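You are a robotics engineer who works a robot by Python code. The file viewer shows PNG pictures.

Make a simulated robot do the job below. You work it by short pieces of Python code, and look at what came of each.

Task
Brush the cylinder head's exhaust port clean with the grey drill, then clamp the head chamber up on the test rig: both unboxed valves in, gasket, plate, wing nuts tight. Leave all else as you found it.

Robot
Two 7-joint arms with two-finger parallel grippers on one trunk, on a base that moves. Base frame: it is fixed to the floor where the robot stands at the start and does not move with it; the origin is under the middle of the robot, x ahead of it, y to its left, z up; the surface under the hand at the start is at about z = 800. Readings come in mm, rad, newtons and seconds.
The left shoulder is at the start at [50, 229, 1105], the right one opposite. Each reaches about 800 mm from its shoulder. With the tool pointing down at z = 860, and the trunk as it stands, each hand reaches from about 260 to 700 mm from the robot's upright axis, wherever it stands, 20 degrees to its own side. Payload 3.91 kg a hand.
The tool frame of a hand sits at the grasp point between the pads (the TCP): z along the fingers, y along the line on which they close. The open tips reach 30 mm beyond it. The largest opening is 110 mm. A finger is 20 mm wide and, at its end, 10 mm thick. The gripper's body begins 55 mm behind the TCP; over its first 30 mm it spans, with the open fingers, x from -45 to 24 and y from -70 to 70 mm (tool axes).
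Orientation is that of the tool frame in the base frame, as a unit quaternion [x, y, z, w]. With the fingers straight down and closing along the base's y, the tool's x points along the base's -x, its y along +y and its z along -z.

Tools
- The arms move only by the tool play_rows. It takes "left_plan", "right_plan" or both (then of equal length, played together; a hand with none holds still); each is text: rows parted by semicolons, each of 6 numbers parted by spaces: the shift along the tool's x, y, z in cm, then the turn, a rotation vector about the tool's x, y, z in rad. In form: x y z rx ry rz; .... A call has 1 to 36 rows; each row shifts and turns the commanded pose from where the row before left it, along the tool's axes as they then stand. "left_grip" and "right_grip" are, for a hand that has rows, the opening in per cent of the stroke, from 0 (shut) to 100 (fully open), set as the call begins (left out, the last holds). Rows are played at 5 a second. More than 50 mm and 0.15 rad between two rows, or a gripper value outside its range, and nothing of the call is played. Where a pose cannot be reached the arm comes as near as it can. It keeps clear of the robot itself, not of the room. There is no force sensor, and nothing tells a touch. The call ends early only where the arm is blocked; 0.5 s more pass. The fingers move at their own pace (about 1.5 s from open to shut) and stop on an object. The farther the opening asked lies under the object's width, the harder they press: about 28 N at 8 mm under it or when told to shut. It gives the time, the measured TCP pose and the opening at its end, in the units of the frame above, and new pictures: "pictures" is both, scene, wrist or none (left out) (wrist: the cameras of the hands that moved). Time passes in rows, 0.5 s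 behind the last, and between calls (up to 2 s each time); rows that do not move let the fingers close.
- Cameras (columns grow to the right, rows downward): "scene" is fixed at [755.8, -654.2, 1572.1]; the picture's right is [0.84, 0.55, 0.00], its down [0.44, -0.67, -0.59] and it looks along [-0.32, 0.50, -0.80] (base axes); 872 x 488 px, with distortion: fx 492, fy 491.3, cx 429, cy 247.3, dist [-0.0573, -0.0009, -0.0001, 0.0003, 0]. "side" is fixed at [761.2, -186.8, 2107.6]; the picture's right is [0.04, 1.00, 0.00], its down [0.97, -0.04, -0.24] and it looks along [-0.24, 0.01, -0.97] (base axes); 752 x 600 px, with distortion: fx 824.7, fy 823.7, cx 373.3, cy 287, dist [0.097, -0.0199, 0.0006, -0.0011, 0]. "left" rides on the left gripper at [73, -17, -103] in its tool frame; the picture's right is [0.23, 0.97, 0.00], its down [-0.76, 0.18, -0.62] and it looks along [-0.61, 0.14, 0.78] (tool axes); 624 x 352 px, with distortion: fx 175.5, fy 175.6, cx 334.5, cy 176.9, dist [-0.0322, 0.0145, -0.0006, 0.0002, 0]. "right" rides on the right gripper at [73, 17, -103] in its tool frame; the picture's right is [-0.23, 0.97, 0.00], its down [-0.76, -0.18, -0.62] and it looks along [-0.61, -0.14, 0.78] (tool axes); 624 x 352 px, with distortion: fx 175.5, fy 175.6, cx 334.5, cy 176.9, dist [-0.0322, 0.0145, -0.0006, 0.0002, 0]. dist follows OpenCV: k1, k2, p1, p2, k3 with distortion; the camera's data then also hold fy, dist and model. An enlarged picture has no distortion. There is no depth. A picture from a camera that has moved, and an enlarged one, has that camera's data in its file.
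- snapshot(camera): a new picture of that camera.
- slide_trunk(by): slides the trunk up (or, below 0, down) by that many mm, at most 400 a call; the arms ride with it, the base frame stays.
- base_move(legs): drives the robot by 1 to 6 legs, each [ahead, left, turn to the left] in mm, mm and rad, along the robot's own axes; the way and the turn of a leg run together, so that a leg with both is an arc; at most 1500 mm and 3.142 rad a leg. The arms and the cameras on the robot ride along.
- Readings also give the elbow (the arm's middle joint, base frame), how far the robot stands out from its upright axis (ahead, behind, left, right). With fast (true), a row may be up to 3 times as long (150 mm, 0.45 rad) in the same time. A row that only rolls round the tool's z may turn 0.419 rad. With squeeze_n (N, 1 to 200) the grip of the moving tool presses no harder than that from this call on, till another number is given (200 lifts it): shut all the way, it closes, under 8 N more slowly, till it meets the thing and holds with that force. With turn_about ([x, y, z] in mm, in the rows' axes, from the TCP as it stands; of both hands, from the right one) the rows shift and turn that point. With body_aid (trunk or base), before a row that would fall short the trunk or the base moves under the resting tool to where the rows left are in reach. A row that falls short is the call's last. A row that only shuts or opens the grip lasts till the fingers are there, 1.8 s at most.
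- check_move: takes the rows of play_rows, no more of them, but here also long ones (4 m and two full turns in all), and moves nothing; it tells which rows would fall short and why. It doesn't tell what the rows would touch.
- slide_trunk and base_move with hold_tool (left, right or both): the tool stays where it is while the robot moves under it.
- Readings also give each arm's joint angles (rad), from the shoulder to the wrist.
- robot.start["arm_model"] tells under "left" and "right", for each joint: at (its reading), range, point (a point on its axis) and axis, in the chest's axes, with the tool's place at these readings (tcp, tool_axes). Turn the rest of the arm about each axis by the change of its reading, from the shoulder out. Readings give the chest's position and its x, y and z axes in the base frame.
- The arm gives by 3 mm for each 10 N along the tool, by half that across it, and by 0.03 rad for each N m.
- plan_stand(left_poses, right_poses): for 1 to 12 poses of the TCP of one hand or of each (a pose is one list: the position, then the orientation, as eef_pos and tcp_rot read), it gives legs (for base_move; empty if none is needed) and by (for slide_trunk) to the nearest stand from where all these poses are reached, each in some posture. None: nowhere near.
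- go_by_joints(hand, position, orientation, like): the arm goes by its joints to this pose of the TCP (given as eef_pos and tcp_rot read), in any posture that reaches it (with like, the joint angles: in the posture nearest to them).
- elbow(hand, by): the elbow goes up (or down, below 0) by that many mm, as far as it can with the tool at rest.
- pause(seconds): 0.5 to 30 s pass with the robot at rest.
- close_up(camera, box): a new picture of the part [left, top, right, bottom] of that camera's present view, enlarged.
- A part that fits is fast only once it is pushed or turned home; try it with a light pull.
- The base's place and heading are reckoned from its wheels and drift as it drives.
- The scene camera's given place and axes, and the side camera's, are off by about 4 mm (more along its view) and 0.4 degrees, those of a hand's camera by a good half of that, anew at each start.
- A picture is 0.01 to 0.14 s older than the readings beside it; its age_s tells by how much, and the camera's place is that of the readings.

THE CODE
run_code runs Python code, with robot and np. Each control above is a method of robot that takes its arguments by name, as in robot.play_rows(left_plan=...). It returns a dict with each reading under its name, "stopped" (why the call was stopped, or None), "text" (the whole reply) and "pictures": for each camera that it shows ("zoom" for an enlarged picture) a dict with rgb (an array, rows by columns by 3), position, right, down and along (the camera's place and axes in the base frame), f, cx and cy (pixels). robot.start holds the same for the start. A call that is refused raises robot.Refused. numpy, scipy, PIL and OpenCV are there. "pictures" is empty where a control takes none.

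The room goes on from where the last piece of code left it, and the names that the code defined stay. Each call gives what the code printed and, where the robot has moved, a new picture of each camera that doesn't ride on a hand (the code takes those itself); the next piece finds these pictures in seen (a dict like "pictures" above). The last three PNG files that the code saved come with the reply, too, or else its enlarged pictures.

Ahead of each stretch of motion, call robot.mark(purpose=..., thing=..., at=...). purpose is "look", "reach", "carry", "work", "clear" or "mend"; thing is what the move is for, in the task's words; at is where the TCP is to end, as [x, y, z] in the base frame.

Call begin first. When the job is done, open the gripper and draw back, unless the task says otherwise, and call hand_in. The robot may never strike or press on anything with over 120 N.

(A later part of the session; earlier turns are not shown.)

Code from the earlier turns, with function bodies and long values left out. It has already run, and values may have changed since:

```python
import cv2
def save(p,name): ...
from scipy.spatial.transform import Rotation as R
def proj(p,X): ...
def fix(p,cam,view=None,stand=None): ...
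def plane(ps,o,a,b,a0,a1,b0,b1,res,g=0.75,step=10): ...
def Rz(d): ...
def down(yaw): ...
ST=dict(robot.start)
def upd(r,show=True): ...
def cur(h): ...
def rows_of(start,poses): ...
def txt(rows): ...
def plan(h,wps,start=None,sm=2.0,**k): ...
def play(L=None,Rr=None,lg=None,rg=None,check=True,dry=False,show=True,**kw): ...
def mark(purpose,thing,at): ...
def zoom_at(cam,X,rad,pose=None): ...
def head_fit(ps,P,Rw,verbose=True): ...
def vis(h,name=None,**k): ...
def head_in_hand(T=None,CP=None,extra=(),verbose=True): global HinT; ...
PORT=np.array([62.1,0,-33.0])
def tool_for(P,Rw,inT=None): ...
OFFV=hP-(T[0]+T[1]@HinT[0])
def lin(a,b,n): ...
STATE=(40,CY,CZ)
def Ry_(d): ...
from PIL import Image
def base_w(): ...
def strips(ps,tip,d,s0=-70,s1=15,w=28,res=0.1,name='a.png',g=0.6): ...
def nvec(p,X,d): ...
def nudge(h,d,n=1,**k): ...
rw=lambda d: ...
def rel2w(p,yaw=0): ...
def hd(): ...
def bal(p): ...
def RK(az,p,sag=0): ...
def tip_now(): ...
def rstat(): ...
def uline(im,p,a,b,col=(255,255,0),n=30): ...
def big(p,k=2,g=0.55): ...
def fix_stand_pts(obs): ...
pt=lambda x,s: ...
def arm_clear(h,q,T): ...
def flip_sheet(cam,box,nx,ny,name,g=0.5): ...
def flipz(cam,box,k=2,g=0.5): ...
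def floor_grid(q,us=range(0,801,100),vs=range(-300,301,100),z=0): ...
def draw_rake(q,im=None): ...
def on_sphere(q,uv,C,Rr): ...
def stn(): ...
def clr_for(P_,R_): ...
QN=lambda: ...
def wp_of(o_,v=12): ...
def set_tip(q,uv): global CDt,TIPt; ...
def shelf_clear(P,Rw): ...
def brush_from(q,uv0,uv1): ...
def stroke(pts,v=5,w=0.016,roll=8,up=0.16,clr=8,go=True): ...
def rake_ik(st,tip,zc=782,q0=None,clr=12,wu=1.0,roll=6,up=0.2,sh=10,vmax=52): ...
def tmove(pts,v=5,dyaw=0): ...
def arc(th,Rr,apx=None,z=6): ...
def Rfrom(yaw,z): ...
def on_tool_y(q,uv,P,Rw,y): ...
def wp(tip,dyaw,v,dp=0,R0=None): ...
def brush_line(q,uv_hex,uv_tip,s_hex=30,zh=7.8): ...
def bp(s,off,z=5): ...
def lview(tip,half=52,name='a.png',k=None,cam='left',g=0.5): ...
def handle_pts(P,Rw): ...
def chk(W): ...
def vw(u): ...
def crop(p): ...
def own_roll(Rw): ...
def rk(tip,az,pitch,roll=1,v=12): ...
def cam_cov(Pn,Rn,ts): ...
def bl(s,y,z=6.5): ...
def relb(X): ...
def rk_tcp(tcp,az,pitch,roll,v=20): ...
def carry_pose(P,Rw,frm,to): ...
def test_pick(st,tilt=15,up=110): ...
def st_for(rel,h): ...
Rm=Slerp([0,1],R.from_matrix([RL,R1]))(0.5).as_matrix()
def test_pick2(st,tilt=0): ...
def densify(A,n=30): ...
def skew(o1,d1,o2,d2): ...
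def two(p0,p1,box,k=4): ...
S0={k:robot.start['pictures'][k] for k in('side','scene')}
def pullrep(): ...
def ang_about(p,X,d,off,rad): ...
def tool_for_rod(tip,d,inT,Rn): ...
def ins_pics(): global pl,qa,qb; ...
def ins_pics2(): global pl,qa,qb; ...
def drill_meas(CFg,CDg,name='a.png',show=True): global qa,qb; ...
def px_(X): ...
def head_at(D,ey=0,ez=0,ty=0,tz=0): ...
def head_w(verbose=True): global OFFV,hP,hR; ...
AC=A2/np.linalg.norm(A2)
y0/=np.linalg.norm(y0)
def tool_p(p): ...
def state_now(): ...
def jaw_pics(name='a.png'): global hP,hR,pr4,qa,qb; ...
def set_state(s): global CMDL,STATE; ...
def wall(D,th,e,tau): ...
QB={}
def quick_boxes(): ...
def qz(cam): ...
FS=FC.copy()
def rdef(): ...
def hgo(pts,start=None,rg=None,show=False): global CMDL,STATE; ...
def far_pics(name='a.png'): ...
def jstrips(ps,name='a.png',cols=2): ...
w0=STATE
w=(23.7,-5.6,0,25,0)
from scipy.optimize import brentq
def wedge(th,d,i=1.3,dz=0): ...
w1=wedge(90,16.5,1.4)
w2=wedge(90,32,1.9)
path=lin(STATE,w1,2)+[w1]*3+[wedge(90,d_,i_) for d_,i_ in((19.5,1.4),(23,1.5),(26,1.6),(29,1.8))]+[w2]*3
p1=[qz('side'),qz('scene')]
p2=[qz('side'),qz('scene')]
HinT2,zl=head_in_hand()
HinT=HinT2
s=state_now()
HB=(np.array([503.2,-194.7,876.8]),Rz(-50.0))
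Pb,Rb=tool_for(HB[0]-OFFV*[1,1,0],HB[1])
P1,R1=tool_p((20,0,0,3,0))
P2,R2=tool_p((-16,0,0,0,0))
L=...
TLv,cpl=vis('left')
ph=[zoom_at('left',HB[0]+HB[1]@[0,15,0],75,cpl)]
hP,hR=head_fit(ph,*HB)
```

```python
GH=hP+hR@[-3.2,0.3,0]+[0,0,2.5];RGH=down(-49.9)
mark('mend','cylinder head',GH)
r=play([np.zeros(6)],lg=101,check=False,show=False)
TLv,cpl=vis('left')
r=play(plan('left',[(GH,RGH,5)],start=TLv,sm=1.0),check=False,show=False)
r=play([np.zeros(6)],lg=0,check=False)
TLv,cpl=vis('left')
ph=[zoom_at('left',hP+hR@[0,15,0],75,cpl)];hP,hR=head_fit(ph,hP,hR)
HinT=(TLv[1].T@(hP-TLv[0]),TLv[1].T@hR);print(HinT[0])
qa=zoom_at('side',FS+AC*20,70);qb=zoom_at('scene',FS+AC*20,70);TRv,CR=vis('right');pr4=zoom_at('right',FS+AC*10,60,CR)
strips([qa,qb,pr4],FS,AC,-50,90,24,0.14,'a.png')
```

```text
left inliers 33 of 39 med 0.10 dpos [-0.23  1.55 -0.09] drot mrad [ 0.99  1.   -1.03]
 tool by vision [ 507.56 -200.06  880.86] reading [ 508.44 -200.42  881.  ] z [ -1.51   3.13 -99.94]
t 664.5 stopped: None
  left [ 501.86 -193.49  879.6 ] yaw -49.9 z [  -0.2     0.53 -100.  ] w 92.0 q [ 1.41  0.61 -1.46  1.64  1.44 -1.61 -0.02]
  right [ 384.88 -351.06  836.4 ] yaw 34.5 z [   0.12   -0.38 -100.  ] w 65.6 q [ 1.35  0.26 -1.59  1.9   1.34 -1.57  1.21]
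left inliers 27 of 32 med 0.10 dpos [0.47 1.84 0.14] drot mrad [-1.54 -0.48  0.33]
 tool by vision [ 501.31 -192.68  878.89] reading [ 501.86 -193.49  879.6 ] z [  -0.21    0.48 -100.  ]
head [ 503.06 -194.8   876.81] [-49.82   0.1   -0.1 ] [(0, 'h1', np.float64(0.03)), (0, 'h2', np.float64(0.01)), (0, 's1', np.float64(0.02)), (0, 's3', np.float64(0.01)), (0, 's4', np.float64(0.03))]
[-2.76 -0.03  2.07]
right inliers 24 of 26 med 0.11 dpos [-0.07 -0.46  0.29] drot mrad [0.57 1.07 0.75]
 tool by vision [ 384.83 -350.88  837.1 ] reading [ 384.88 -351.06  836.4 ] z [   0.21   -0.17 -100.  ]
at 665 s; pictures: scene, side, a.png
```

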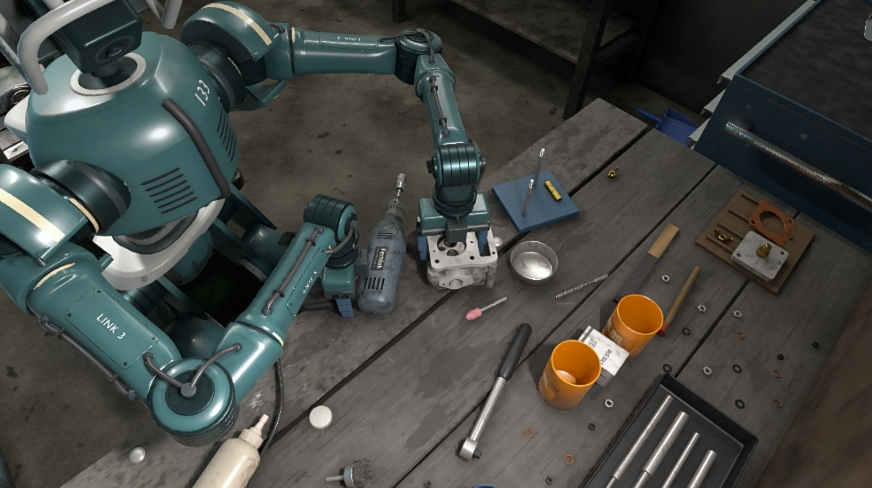

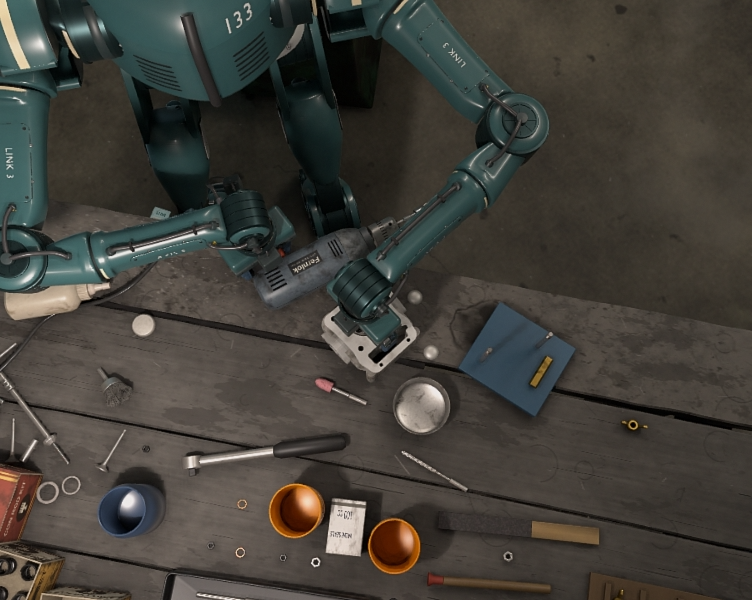

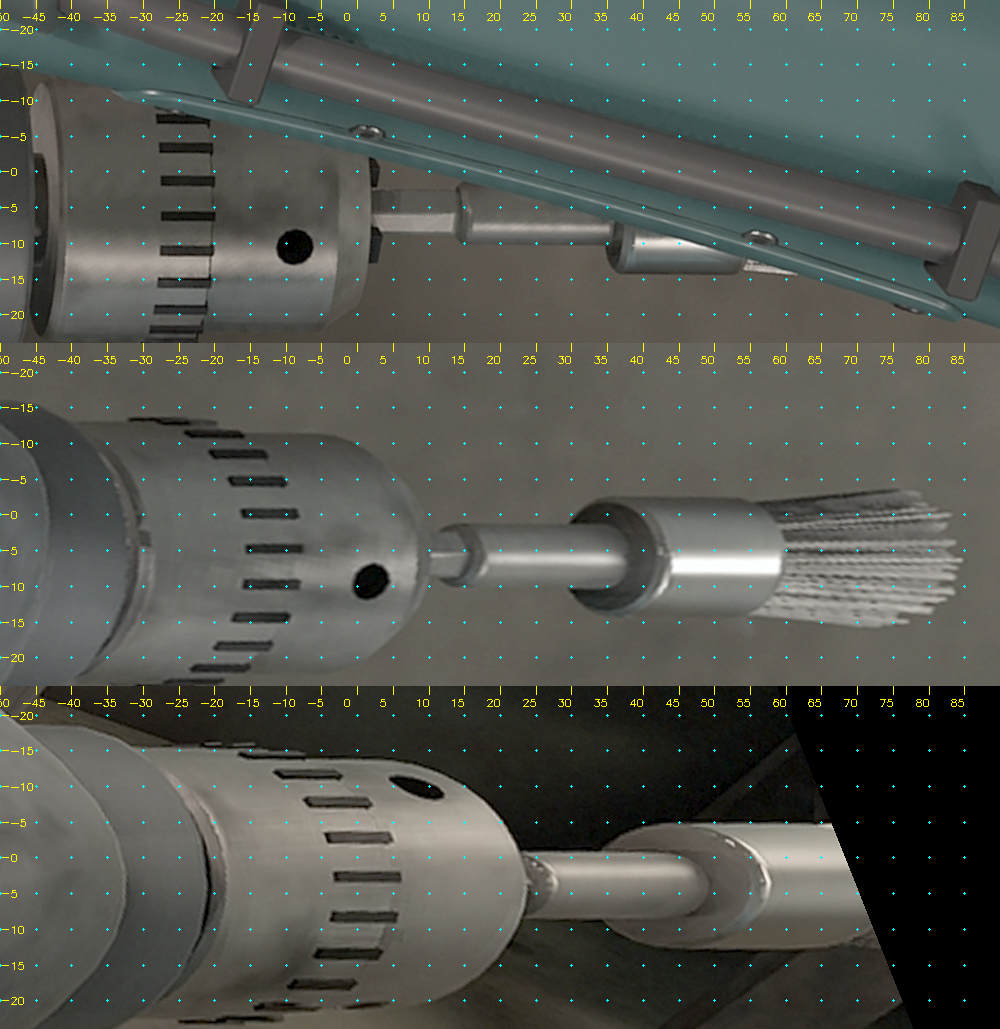

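```python
FC=FS+AC*0.0-y0*6.0
def tool_look(M,yaw,pitch):
    Rh=Rz(yaw)@Ry_(-pitch);return tool_for(M-Rh@PORT-OFFV,Rh)
Mv=FS+AC*118+[0,0,55]
Pv,Rv=tool_look(Mv,-34,30);print(Pv,Rv[:,2],(Rz(-34)@Ry_(-30))[:,0])
P0,R0=cur('left')
L=plan('left',[(P0+[0,0,25],None,12),(P0+[-10,10,88],None,25),([400,-50,968],down(-45),30),(Pv,Rv,26)],w=0.1)
print(len(L))
mark('carry','cylinder head',Pv)
r=play(L)
HinT2,zl=head_in_hand();HinT=HinT2;head_w()
def port_view(cam='scene',g=0.45,res=0.05):
    p=zoom_at(cam,hP+hR@PORT,20);c=hR.T@(p['position']-hP-hR@PORT);c/=np.linalg.norm(c)
    print(cam,'off axis %.0f'%np.degrees(np.arccos(c[0])),'sees wall theta %.0f'%(np.degrees(np.arctan2(-c[1],c[2]))%360))
    im=plane([p],hP+hR@PORT,-hR[:,2],hR[:,1],-16,16,-16,16,res,g=g,step=0);im2=im.copy()
    def px(X):
        t=(PORT[0]-X[0])/c[0];Y=X+c*t-PORT;return (int((Y[1]+16)/res),int((-Y[2]+16)/res)),np.hypot(Y[1],Y[2])<13.3
    W_=lambda th,d:PORT+[-d,13.3*np.sin(np.radians(th)),-13.3*np.cos(np.radians(th))]
    for th in np.arange(22.5,360,45):
        for d in np.arange(0,42.1,1.5):
            q_,ok=px(W_(th,d))
            if ok:cv2.circle(im2,q_,1,(0,255,0),-1)
    for d in(21,42):
        for th in np.arange(0,360,4):
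            q_,ok=px(W_(th,d))
            if ok:cv2.circle(im2,q_,1,(255,255,0),-1)
    return np.hstack([im,im2])
Image.fromarray(port_view()).save('a.png')
```

```text
[232.28  13.47 882.78] [ 0.41 -0.28 -0.87] [ 0.72 -0.48  0.5 ]
20
t 669.7 stopped: None
  left [231.12  14.07 879.6 ] yaw -34.0 z [ 40.92 -27.78 -86.91] w 92.0 q [ 1.41  2.15 -1.72  2.33  1.79 -0.89 -0.73]
  right [ 385.58 -350.96  836.5 ] yaw 34.5 z [   0.12   -0.38 -100.  ] w 65.4 q [ 1.35  0.26 -1.61  1.9   1.34 -1.55  1.21]
in-hand change [-0.06  0.07  0.09] [-0.03  0.13 -0.04] 5
head [233.25  12.51 879.47] [-33.94 -23.54  16.12] vs reading [-0.81  0.38  0.36] [-0.09 -0.18 -0.13]
scene off axis 20 sees wall theta 49
at 670 s; pictures: scene, side, a.png
```

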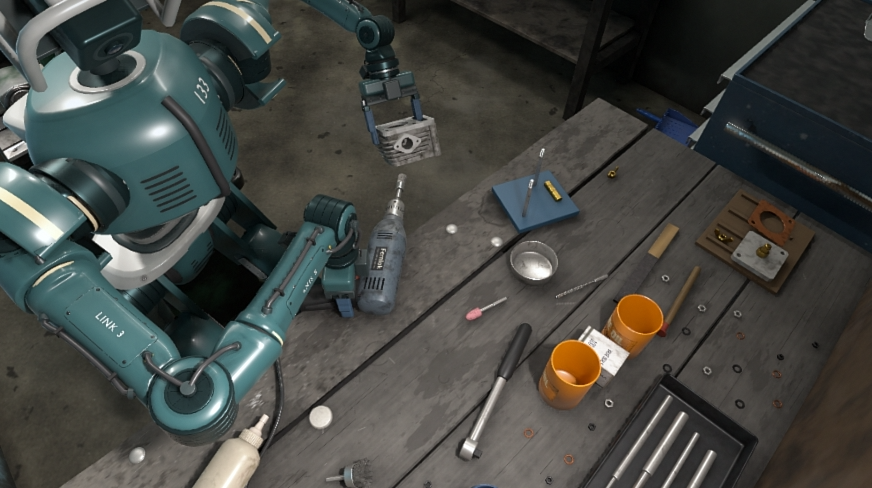

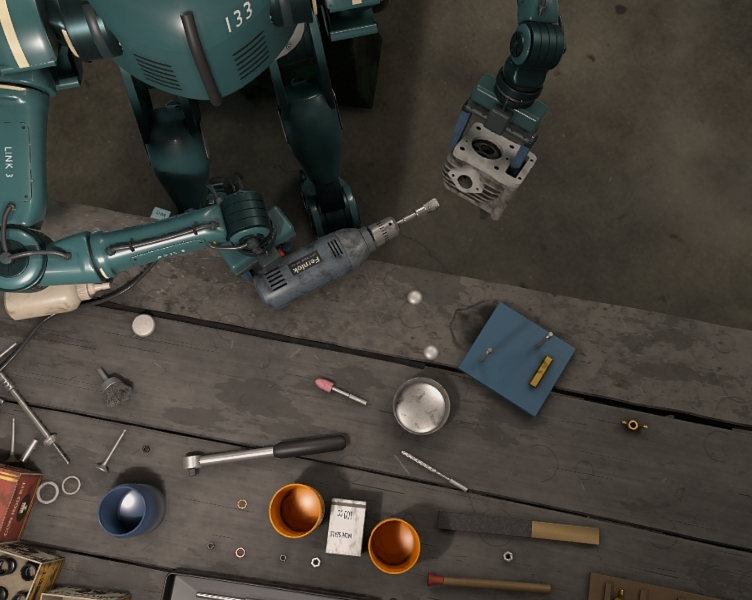

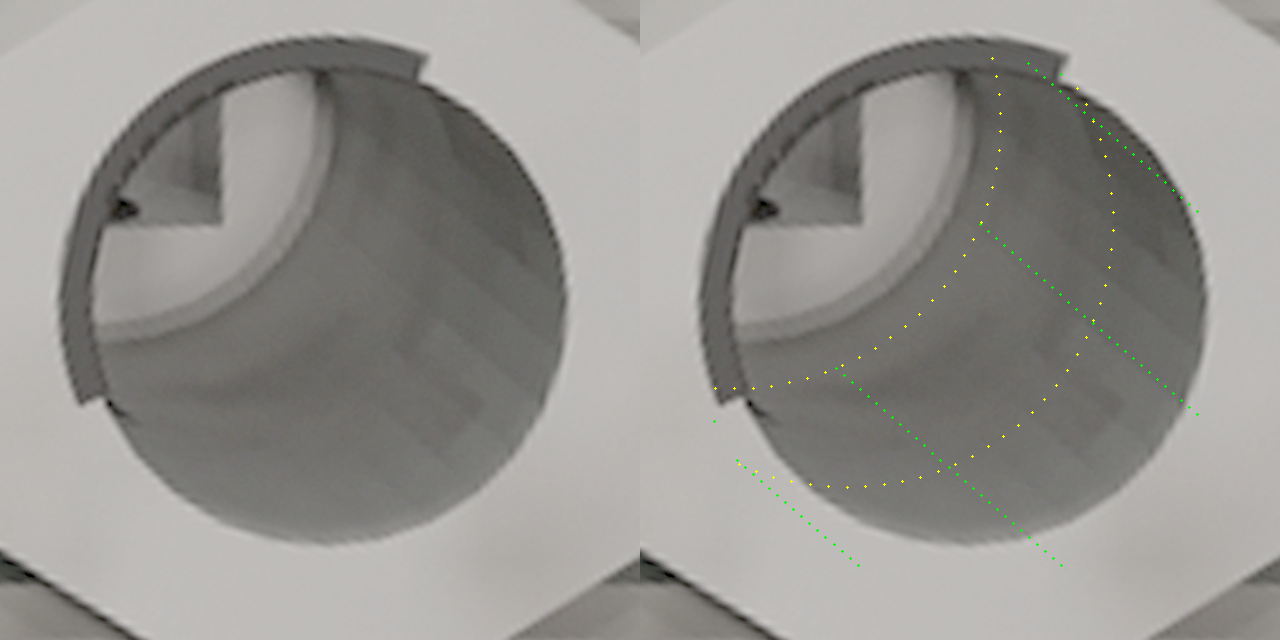

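```python
import inspect
print(state_now().round(1), FC, FS, AC, STATE)
for th in (180,225,270,315):
    for d,i in((16.5,1.4),(32,1.9)):
        print(th,d,np.round(wedge(th,d,i),1))
a=robot.snapshot(camera='scene')['pictures']['scene'];b=robot.snapshot(camera='side')['pictures']['side']
Image.fromarray(a['rgb']).save('a.png');Image.fromarray(b['rgb']).save('b.png')
Image.fromarray(port_view('scene')).save('c.png')
```

```text
[-57.4  30.4  80.1  30.4  33.4] [ 338.95 -136.6   829.95] [ 344.35 -133.99  829.95] [-0.43  0.9  -0.  ] (np.float64(35.87009262525609), np.float64(-3.0), np.float64(1.8369701987210297e-16), np.float64(10.0), np.float64(-6.123233995736766e-16))
180 16.5 [22.7 -0.  -5.4  0.  25.1]
180 32 [35.9 -0.  -4.8  0.  16.2]
225 16.5 [ 22.7   3.8  -3.8 -18.3  18.3]
225 32 [ 35.9   3.4  -3.4 -11.6  11.6]
270 16.5 [ 22.7   5.4  -0.  -25.1   0. ]
270 32 [ 35.9   4.8  -0.  -16.2   0. ]
315 16.5 [ 22.7   3.8   3.8 -18.3 -18.3]
315 32 [ 35.9   3.4   3.4 -11.6 -11.6]
scene off axis 20 sees wall theta 49
at 670 s; pictures: a.png, b.png, c.png
```

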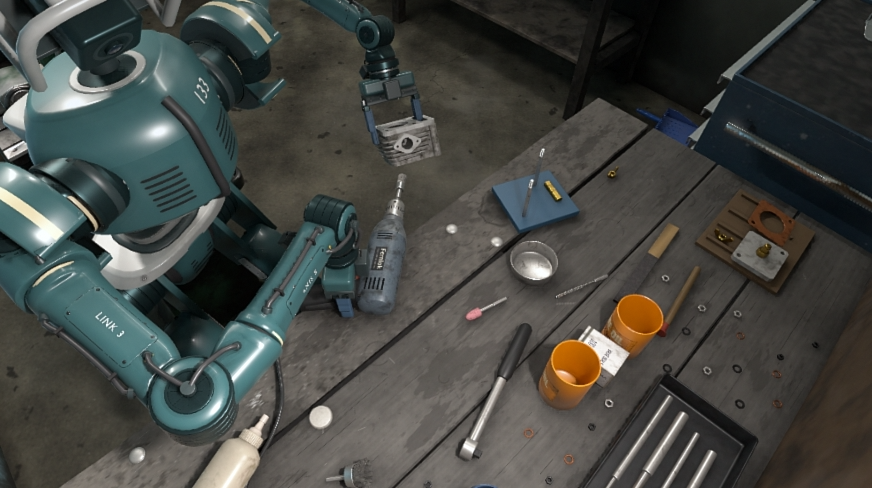

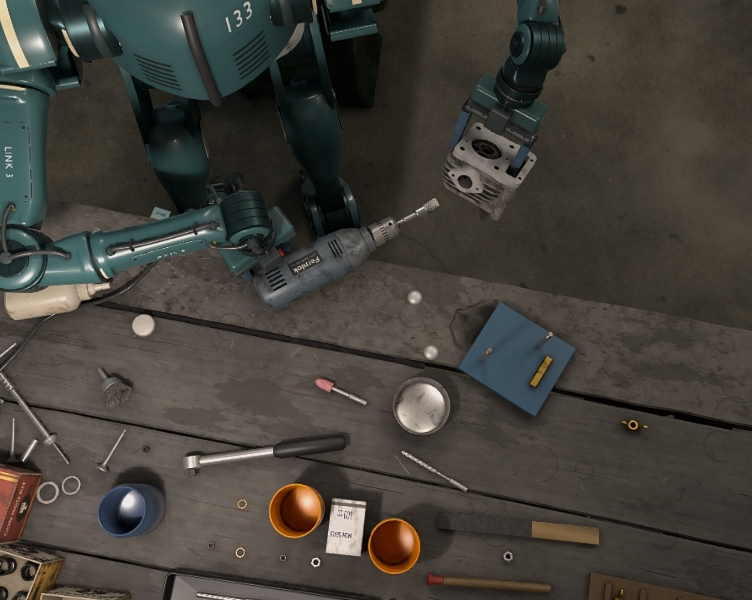

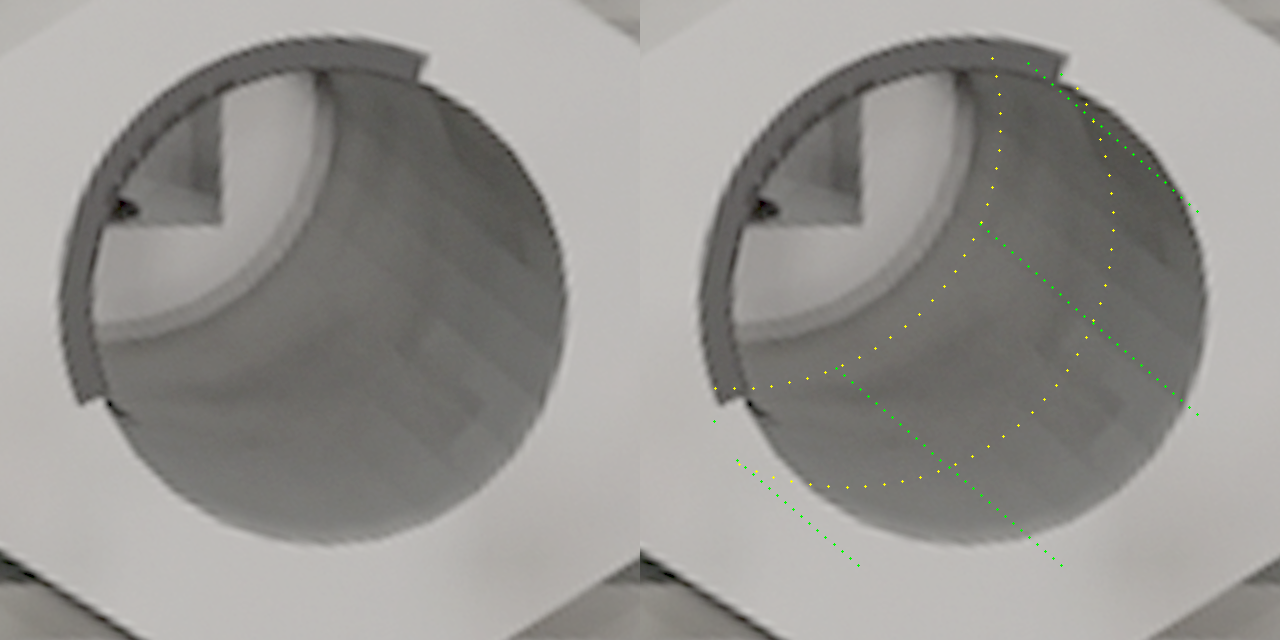

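```python
def ease(a,b,n):
    a=np.array(a,float);b=np.array(b,float)
    return [tuple(a+(b-a)*(0.5-0.5*np.cos(np.pi*k/n))) for k in range(1,n+1)]
s=state_now()
pts=[]
n=12
for k in range(1,n+1):
    f=0.5-0.5*np.cos(np.pi*k/n); g=0.5-0.5*np.cos(np.pi*min(1,k/(n-2)))
    q=s*(1-g); q[0]=s[0]+(-6-s[0])*f**1.5
    pts.append(tuple(q))
print(np.round(pts,1))
poses=[tool_p(p) for p in pts];L=rows_of(cur('left'),poses);print(np.round(L,2))
print(robot.check_move(left_plan=txt(L))['text'][:300])
```

```text
[[-57.3  29.7  78.1  29.7  32.6]
 [-56.5  27.5  72.4  27.5  30.2]
 [-54.5  24.1  63.6  24.1  26.5]
 [-51.   19.9  52.4  19.9  21.9]
 [-45.8  15.2  40.   15.2  16.7]
 [-39.2  10.5  27.7  10.5  11.5]
 [-31.7   6.3  16.5   6.3   6.9]
 [-24.    2.9   7.6   2.9   3.2]
 [-16.9   0.7   2.    0.7   0.8]
 [-11.1   0.    0.    0.    0. ]
 [ -7.3   0.    0.    0.    0. ]
 [ -6.    0.    0.    0.    0. ]]
[[ 0.08  0.08  0.03  0.    0.01  0.01]
 [ 0.17  0.28  0.08  0.02  0.03  0.03]
 [ 0.14  0.42  0.14  0.03  0.05  0.05]
 [-0.02  0.51  0.2   0.03  0.07  0.07]
 [-0.28  0.51  0.25  0.03  0.08  0.08]
 [-0.56  0.44  0.31  0.02  0.08  0.08]
 [-0.79  0.33  0.34  0.01  0.08  0.07]
 [-0.89  0.2   0.32  0.01  0.06  0.06]
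 [-0.83  0.1   0.23  0.    0.04  0.04]
 [-0.63  0.03  0.09  0.    0.01  0.01]
 [-0.38  0.   -0.    0.    0.    0.  ]
 [-0.13  0.   -0.    0.    0.    0.  ]]
every row is in reach
at 670 s; pictures: scene, side
```

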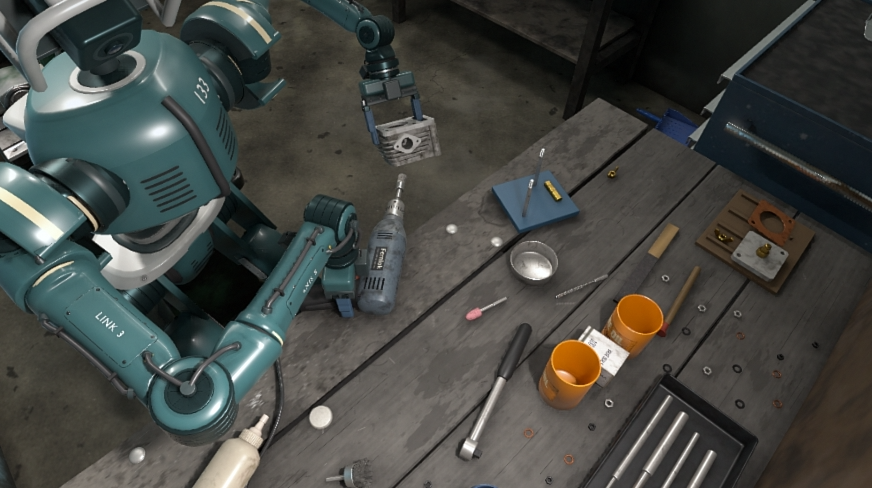

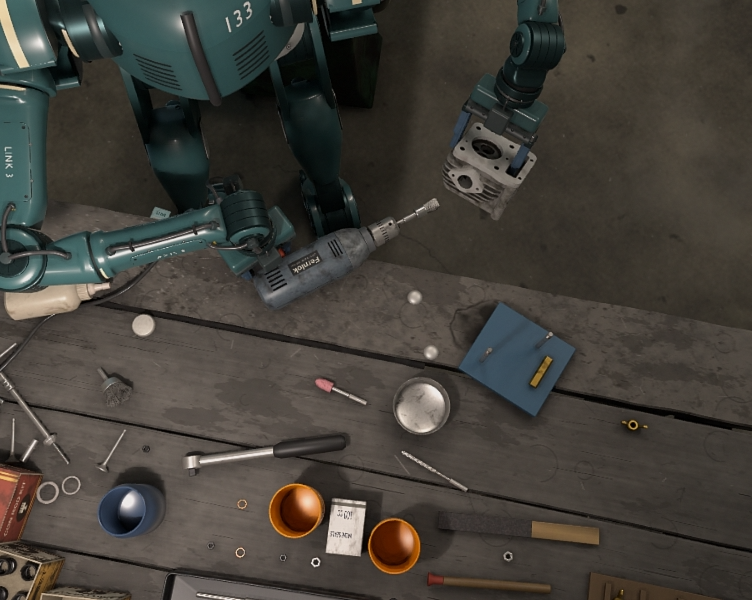

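```python
r=hgo(pts,start=cur('left'))
head_w()
print(state_now().round(1))
ps=far_pics('a.png')
```

```text
t 672.3 state [-5.7  2.4  2.3  0.   0.4] asked [-6.  0.  0.  0.  0.] w 65.9 right: along 0.9 y 1.6 z 0.1 yaw -4.4 pitch -1.7 mrad
head [278.42  -6.57 864.29] [-64.27  -0.55   0.53] vs reading [-0.59 -0.74  0.03] [-0.13 -0.28 -0.09]
[-4.6  2.1  2.   0.   0.4]
at 672 s; pictures: scene, side, a.png
```

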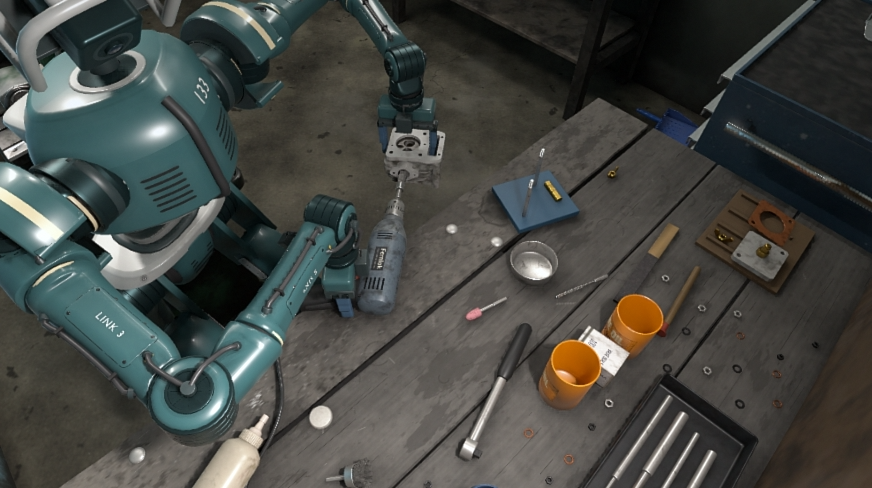

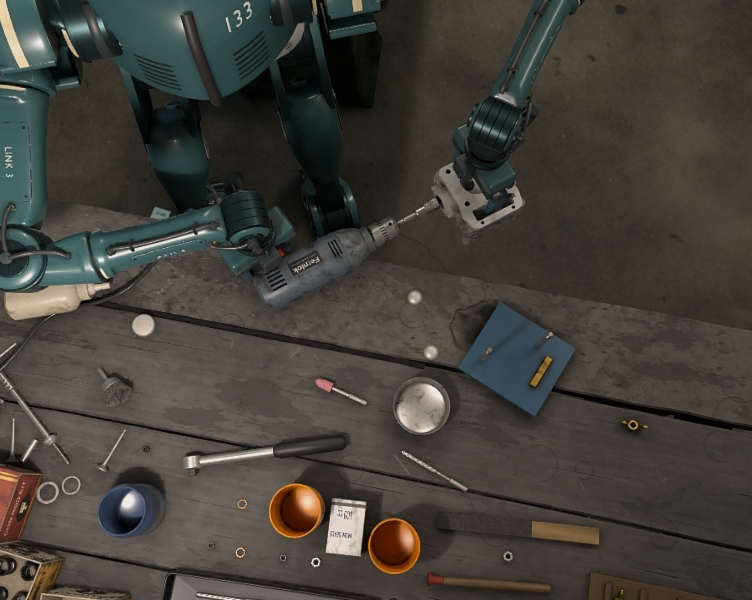

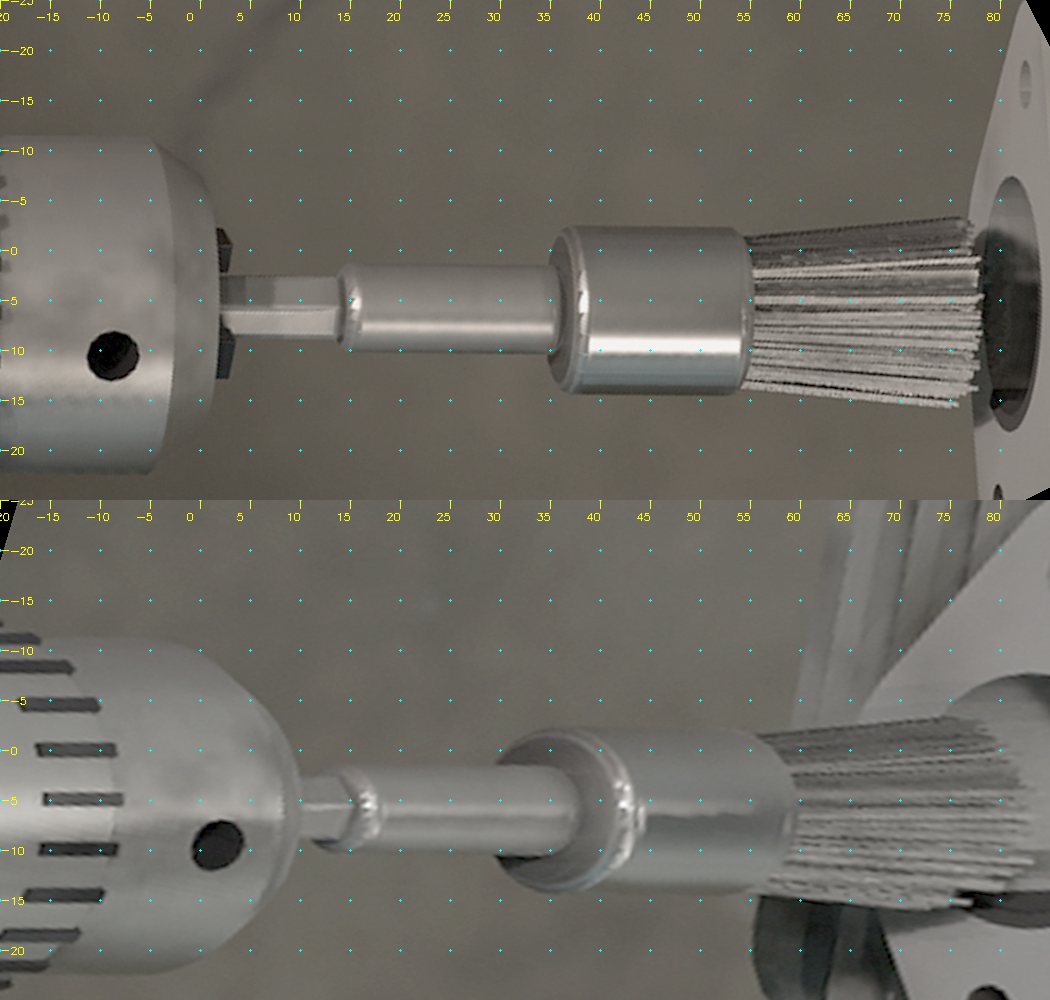

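```python
set_state((-4.6,1.7,2.0,0,0.3))
r=hgo(ease(STATE,(18,1.7,0,0,0),5))
r=hgo([STATE],rg=0)
ps=far_pics('a.png')
```

```text
t 673.8 state [19.1  0.1 -0.3  0.   0.1] asked [18.   1.7  0.   0.   0. ] w 65.9 right: along 0.9 y 1.5 z 0.1 yaw -4.4 pitch -1.7 mrad
t 674.5 state [19.6 -0.2  1.   0.   0.1] asked [18.   1.7  0.   0.   0. ] w 57.5 right: along 0.1 y 0.2 z 0.4 yaw -6.3 pitch -1.4 mrad
at 675 s; pictures: scene, side, a.png
```

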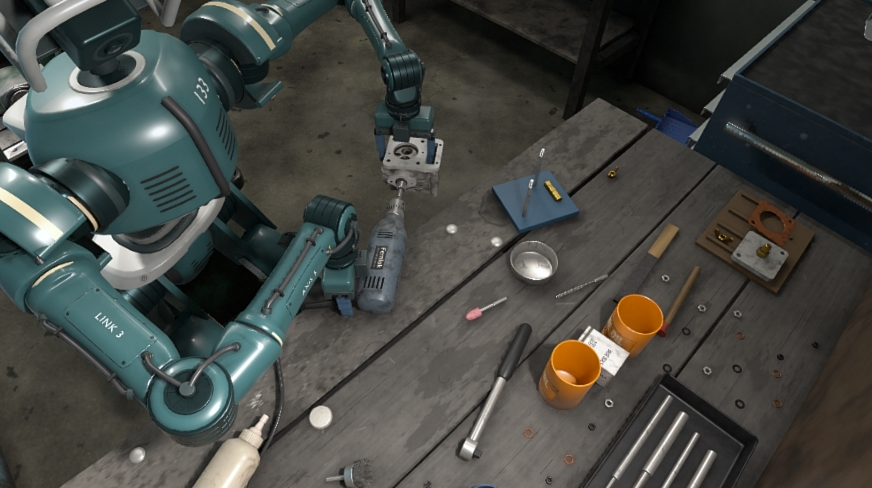

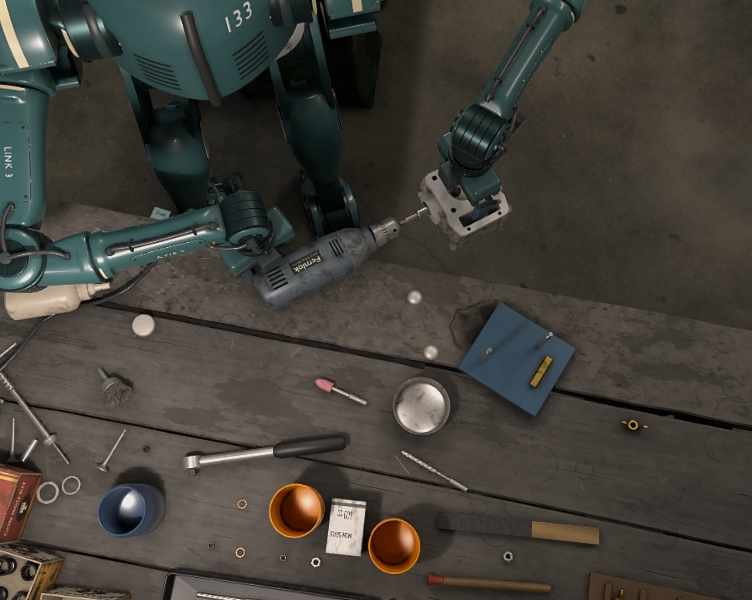

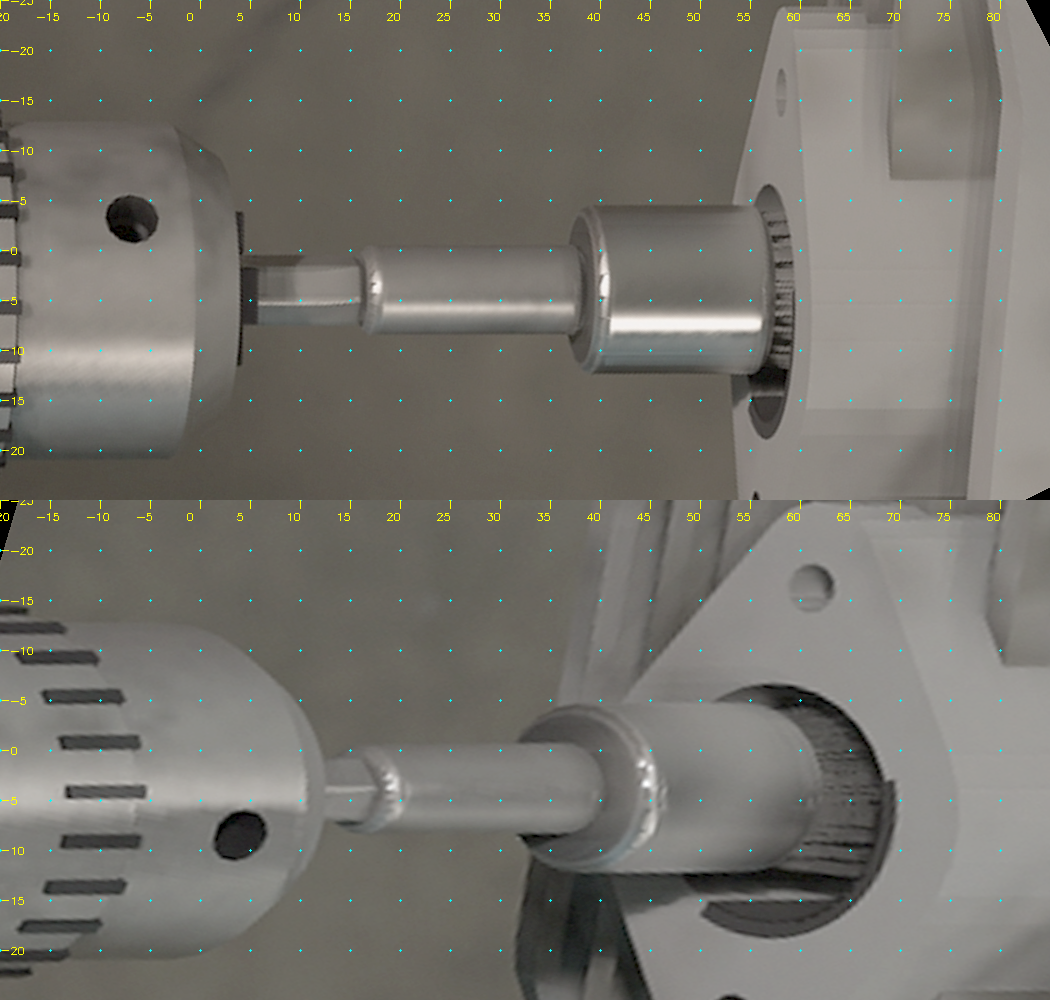

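```python
FC=FS+2.2*AC-3.8*y0
set_state((21.7,-2.3,0.5,0,0))
w=wedge(270,16.5,1.4)
r=hgo(lin(STATE,w,4)+[w]*3)
ps=far_pics('a.png')
```

```text
t 677.0 state [ 22.3   4.9  -1.3 -24.8  -0.1] asked [ 22.7   5.4  -0.  -25.1   0. ] w 57.2 right: along 0.5 y 0.4 z 0.4 yaw -8.2 pitch -3.1 mrad
at 677 s; pictures: scene, side, a.png
```

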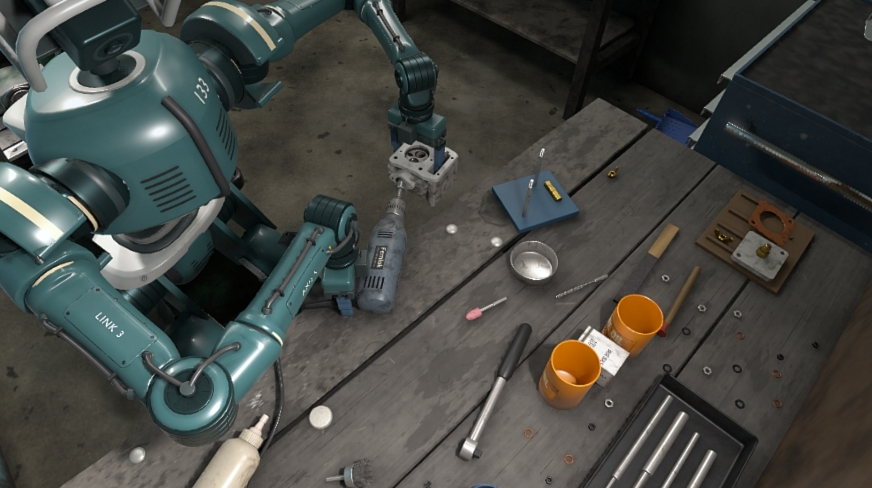

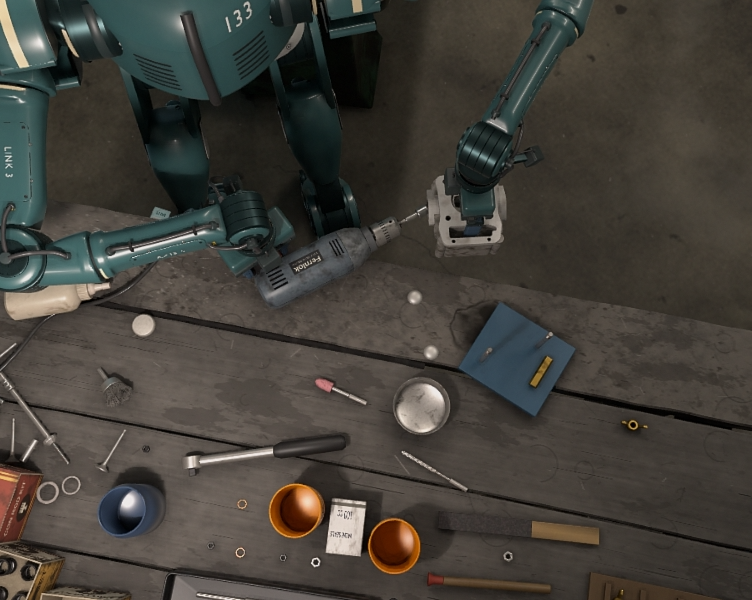

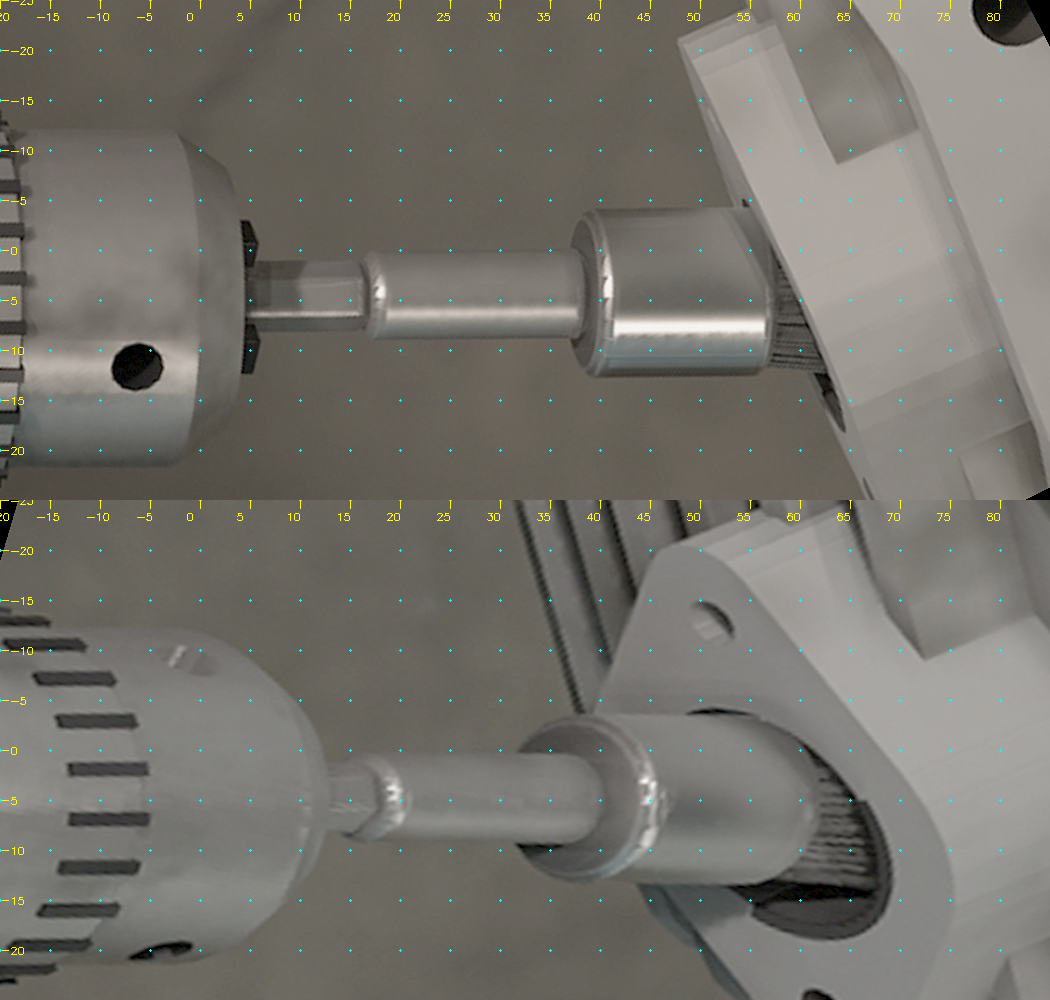

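```python
HinT,z=head_in_hand()
head_w()
print(state_now().round(1),HinT[0])
ps=far_pics('a.png')
```

```text
in-hand change [ 0.07 -0.03  1.21] [-0.06  1.52 -0.01] 5
head [310.16 -21.26 859.22] [-88.9    0.89  -1.21] vs reading [-0.73  0.79 -1.21] [-0.37  1.09  0.14]
[ 19.7   4.8  -4.8 -24.8  -1.8] [-2.76  0.02  3.37]
at 681 s; pictures: a.png
```

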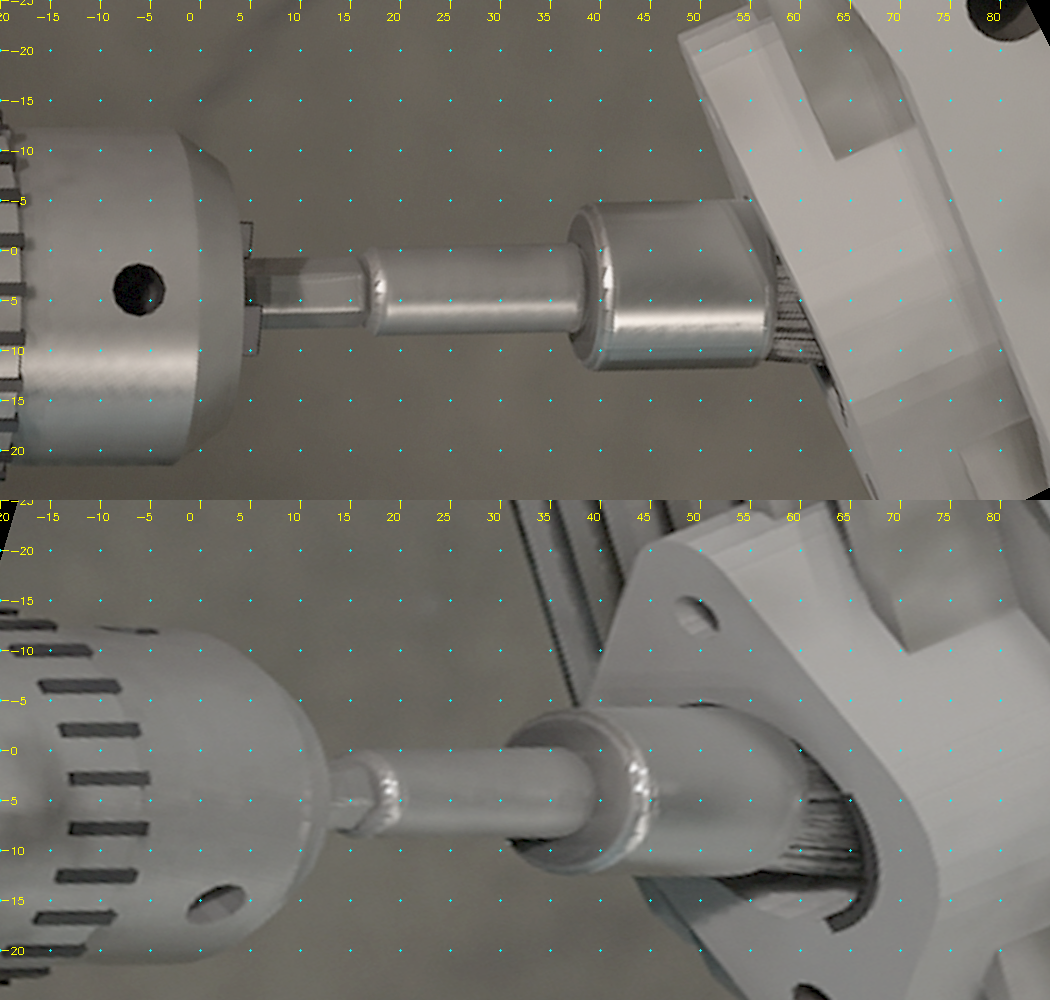

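```python
STATE=(20.5,5.2,-3.5,-25,-1.5)
w=wedge(225,16.5,1.4)
pts=lin(STATE,wedge(247,16.5,1.4,-1),2)+lin(wedge(247,16.5,1.4,-1),w,2)+[w]*4
r=hgo(pts)
ps=far_pics('a.png')
HinT2,z=head_in_hand()
```

```text
t 683.0 state [ 23.2   3.   -5.1 -18.3  18. ] asked [ 22.7   3.8  -3.8 -18.3  18.3] w 56.6 right: along 0.5 y 0.5 z 0.3 yaw -16.5 pitch -3.4 mrad
in-hand change [-0.46 -0.08  1.92] [0.04 4.44 0.14] 7
at 686 s; pictures: scene, side, a.png
```

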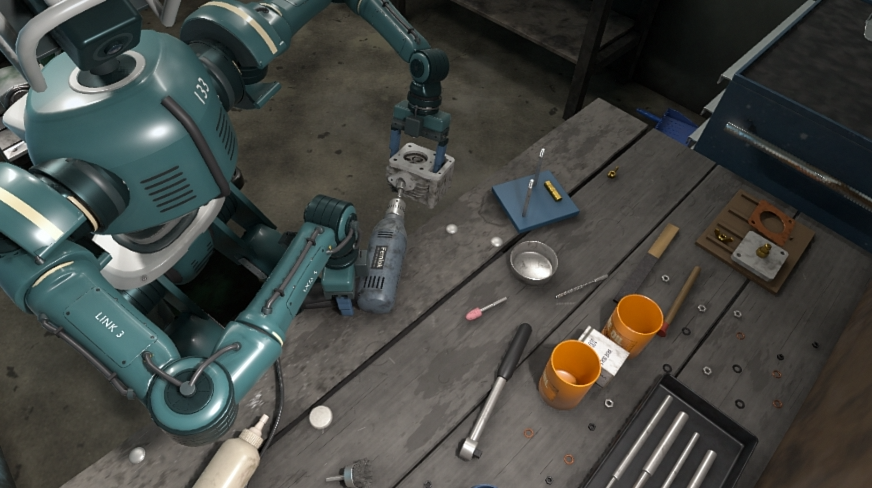

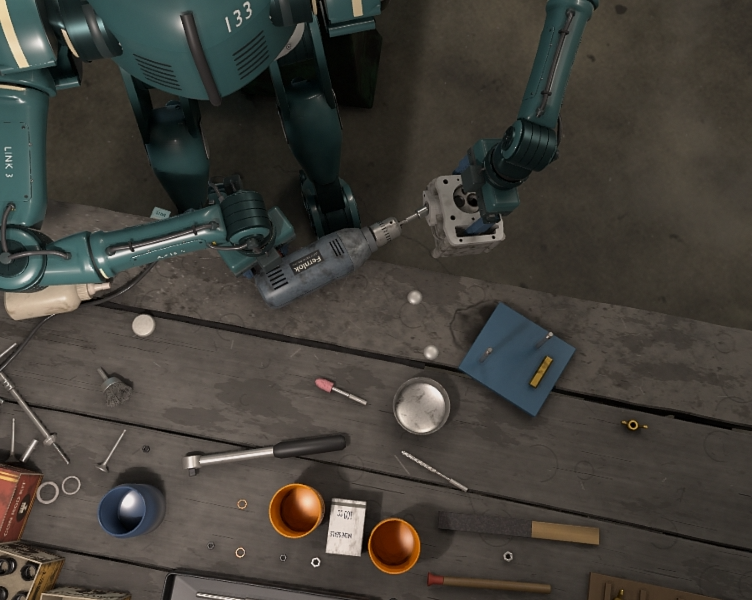

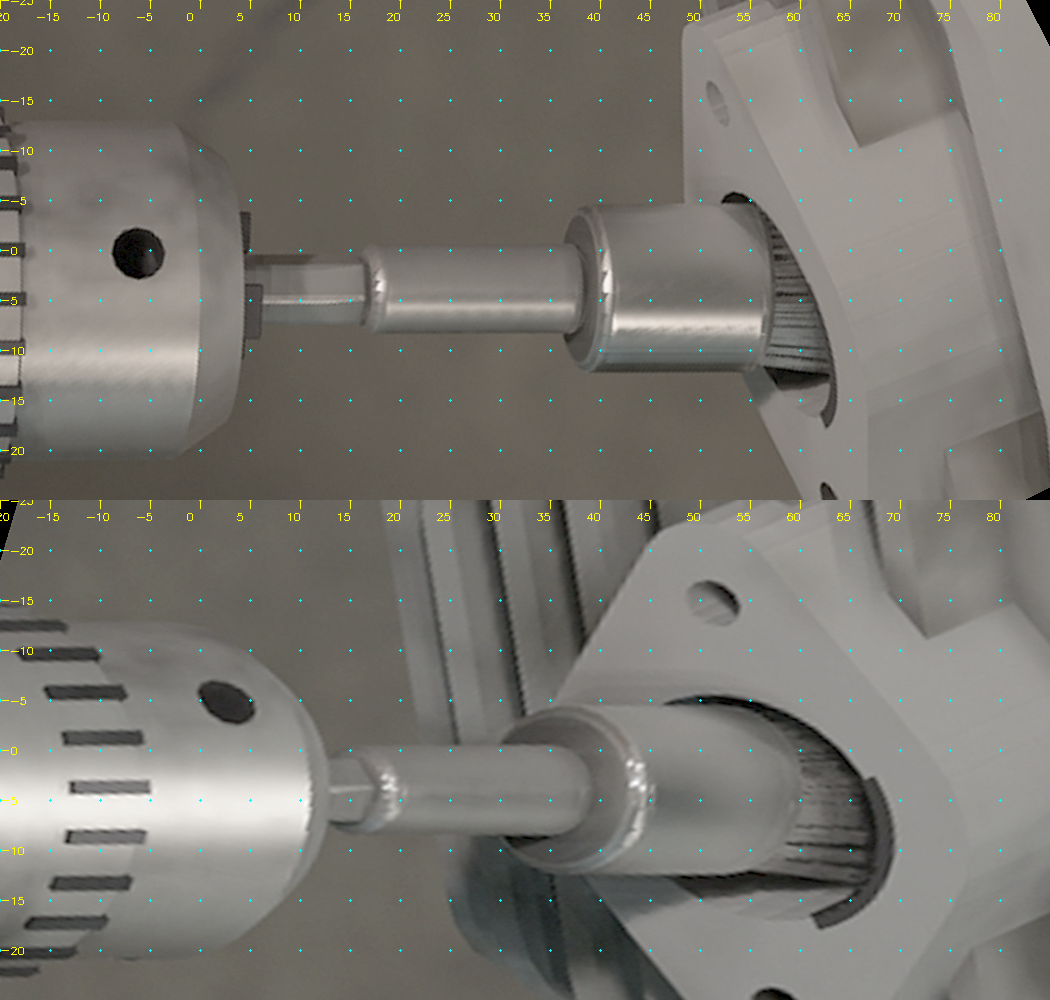

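```python
HinT=HinT2
st=(22.7,3.5,-6,-18.3,13)
r=hgo(ease(st,(21,0,1.0,0,1.5),4))
ps=far_pics('a.png')
HinT,z=head_in_hand()
head_w()
print(state_now().round(1),HinT[0],np.degrees(R.from_matrix(HinT[1]).as_rotvec()))
```

```text
t 686.9 state [20.7  0.6  0.9  0.   1.5] asked [21.   0.   1.   0.   1.5] w 56.6 right: along 0.4 y 2.0 z 0.6 yaw -14.6 pitch -1.1 mrad
in-hand change [-0.32  0.03  0.66] [ 0.08  2.01 -0.02] 7
head [290.56 -27.07 861.96] [-64.31  -0.01  -0.22] vs reading [ 0.76  0.56 -1.3 ] [-0.14 -0.34 -0.14]
[20.9  1.8 -1.3  0.  -0.5] [-3.53 -0.03  5.95] [  -0.04 -172.06   -0.2 ]
at 690 s; pictures: scene, side, a.png
```

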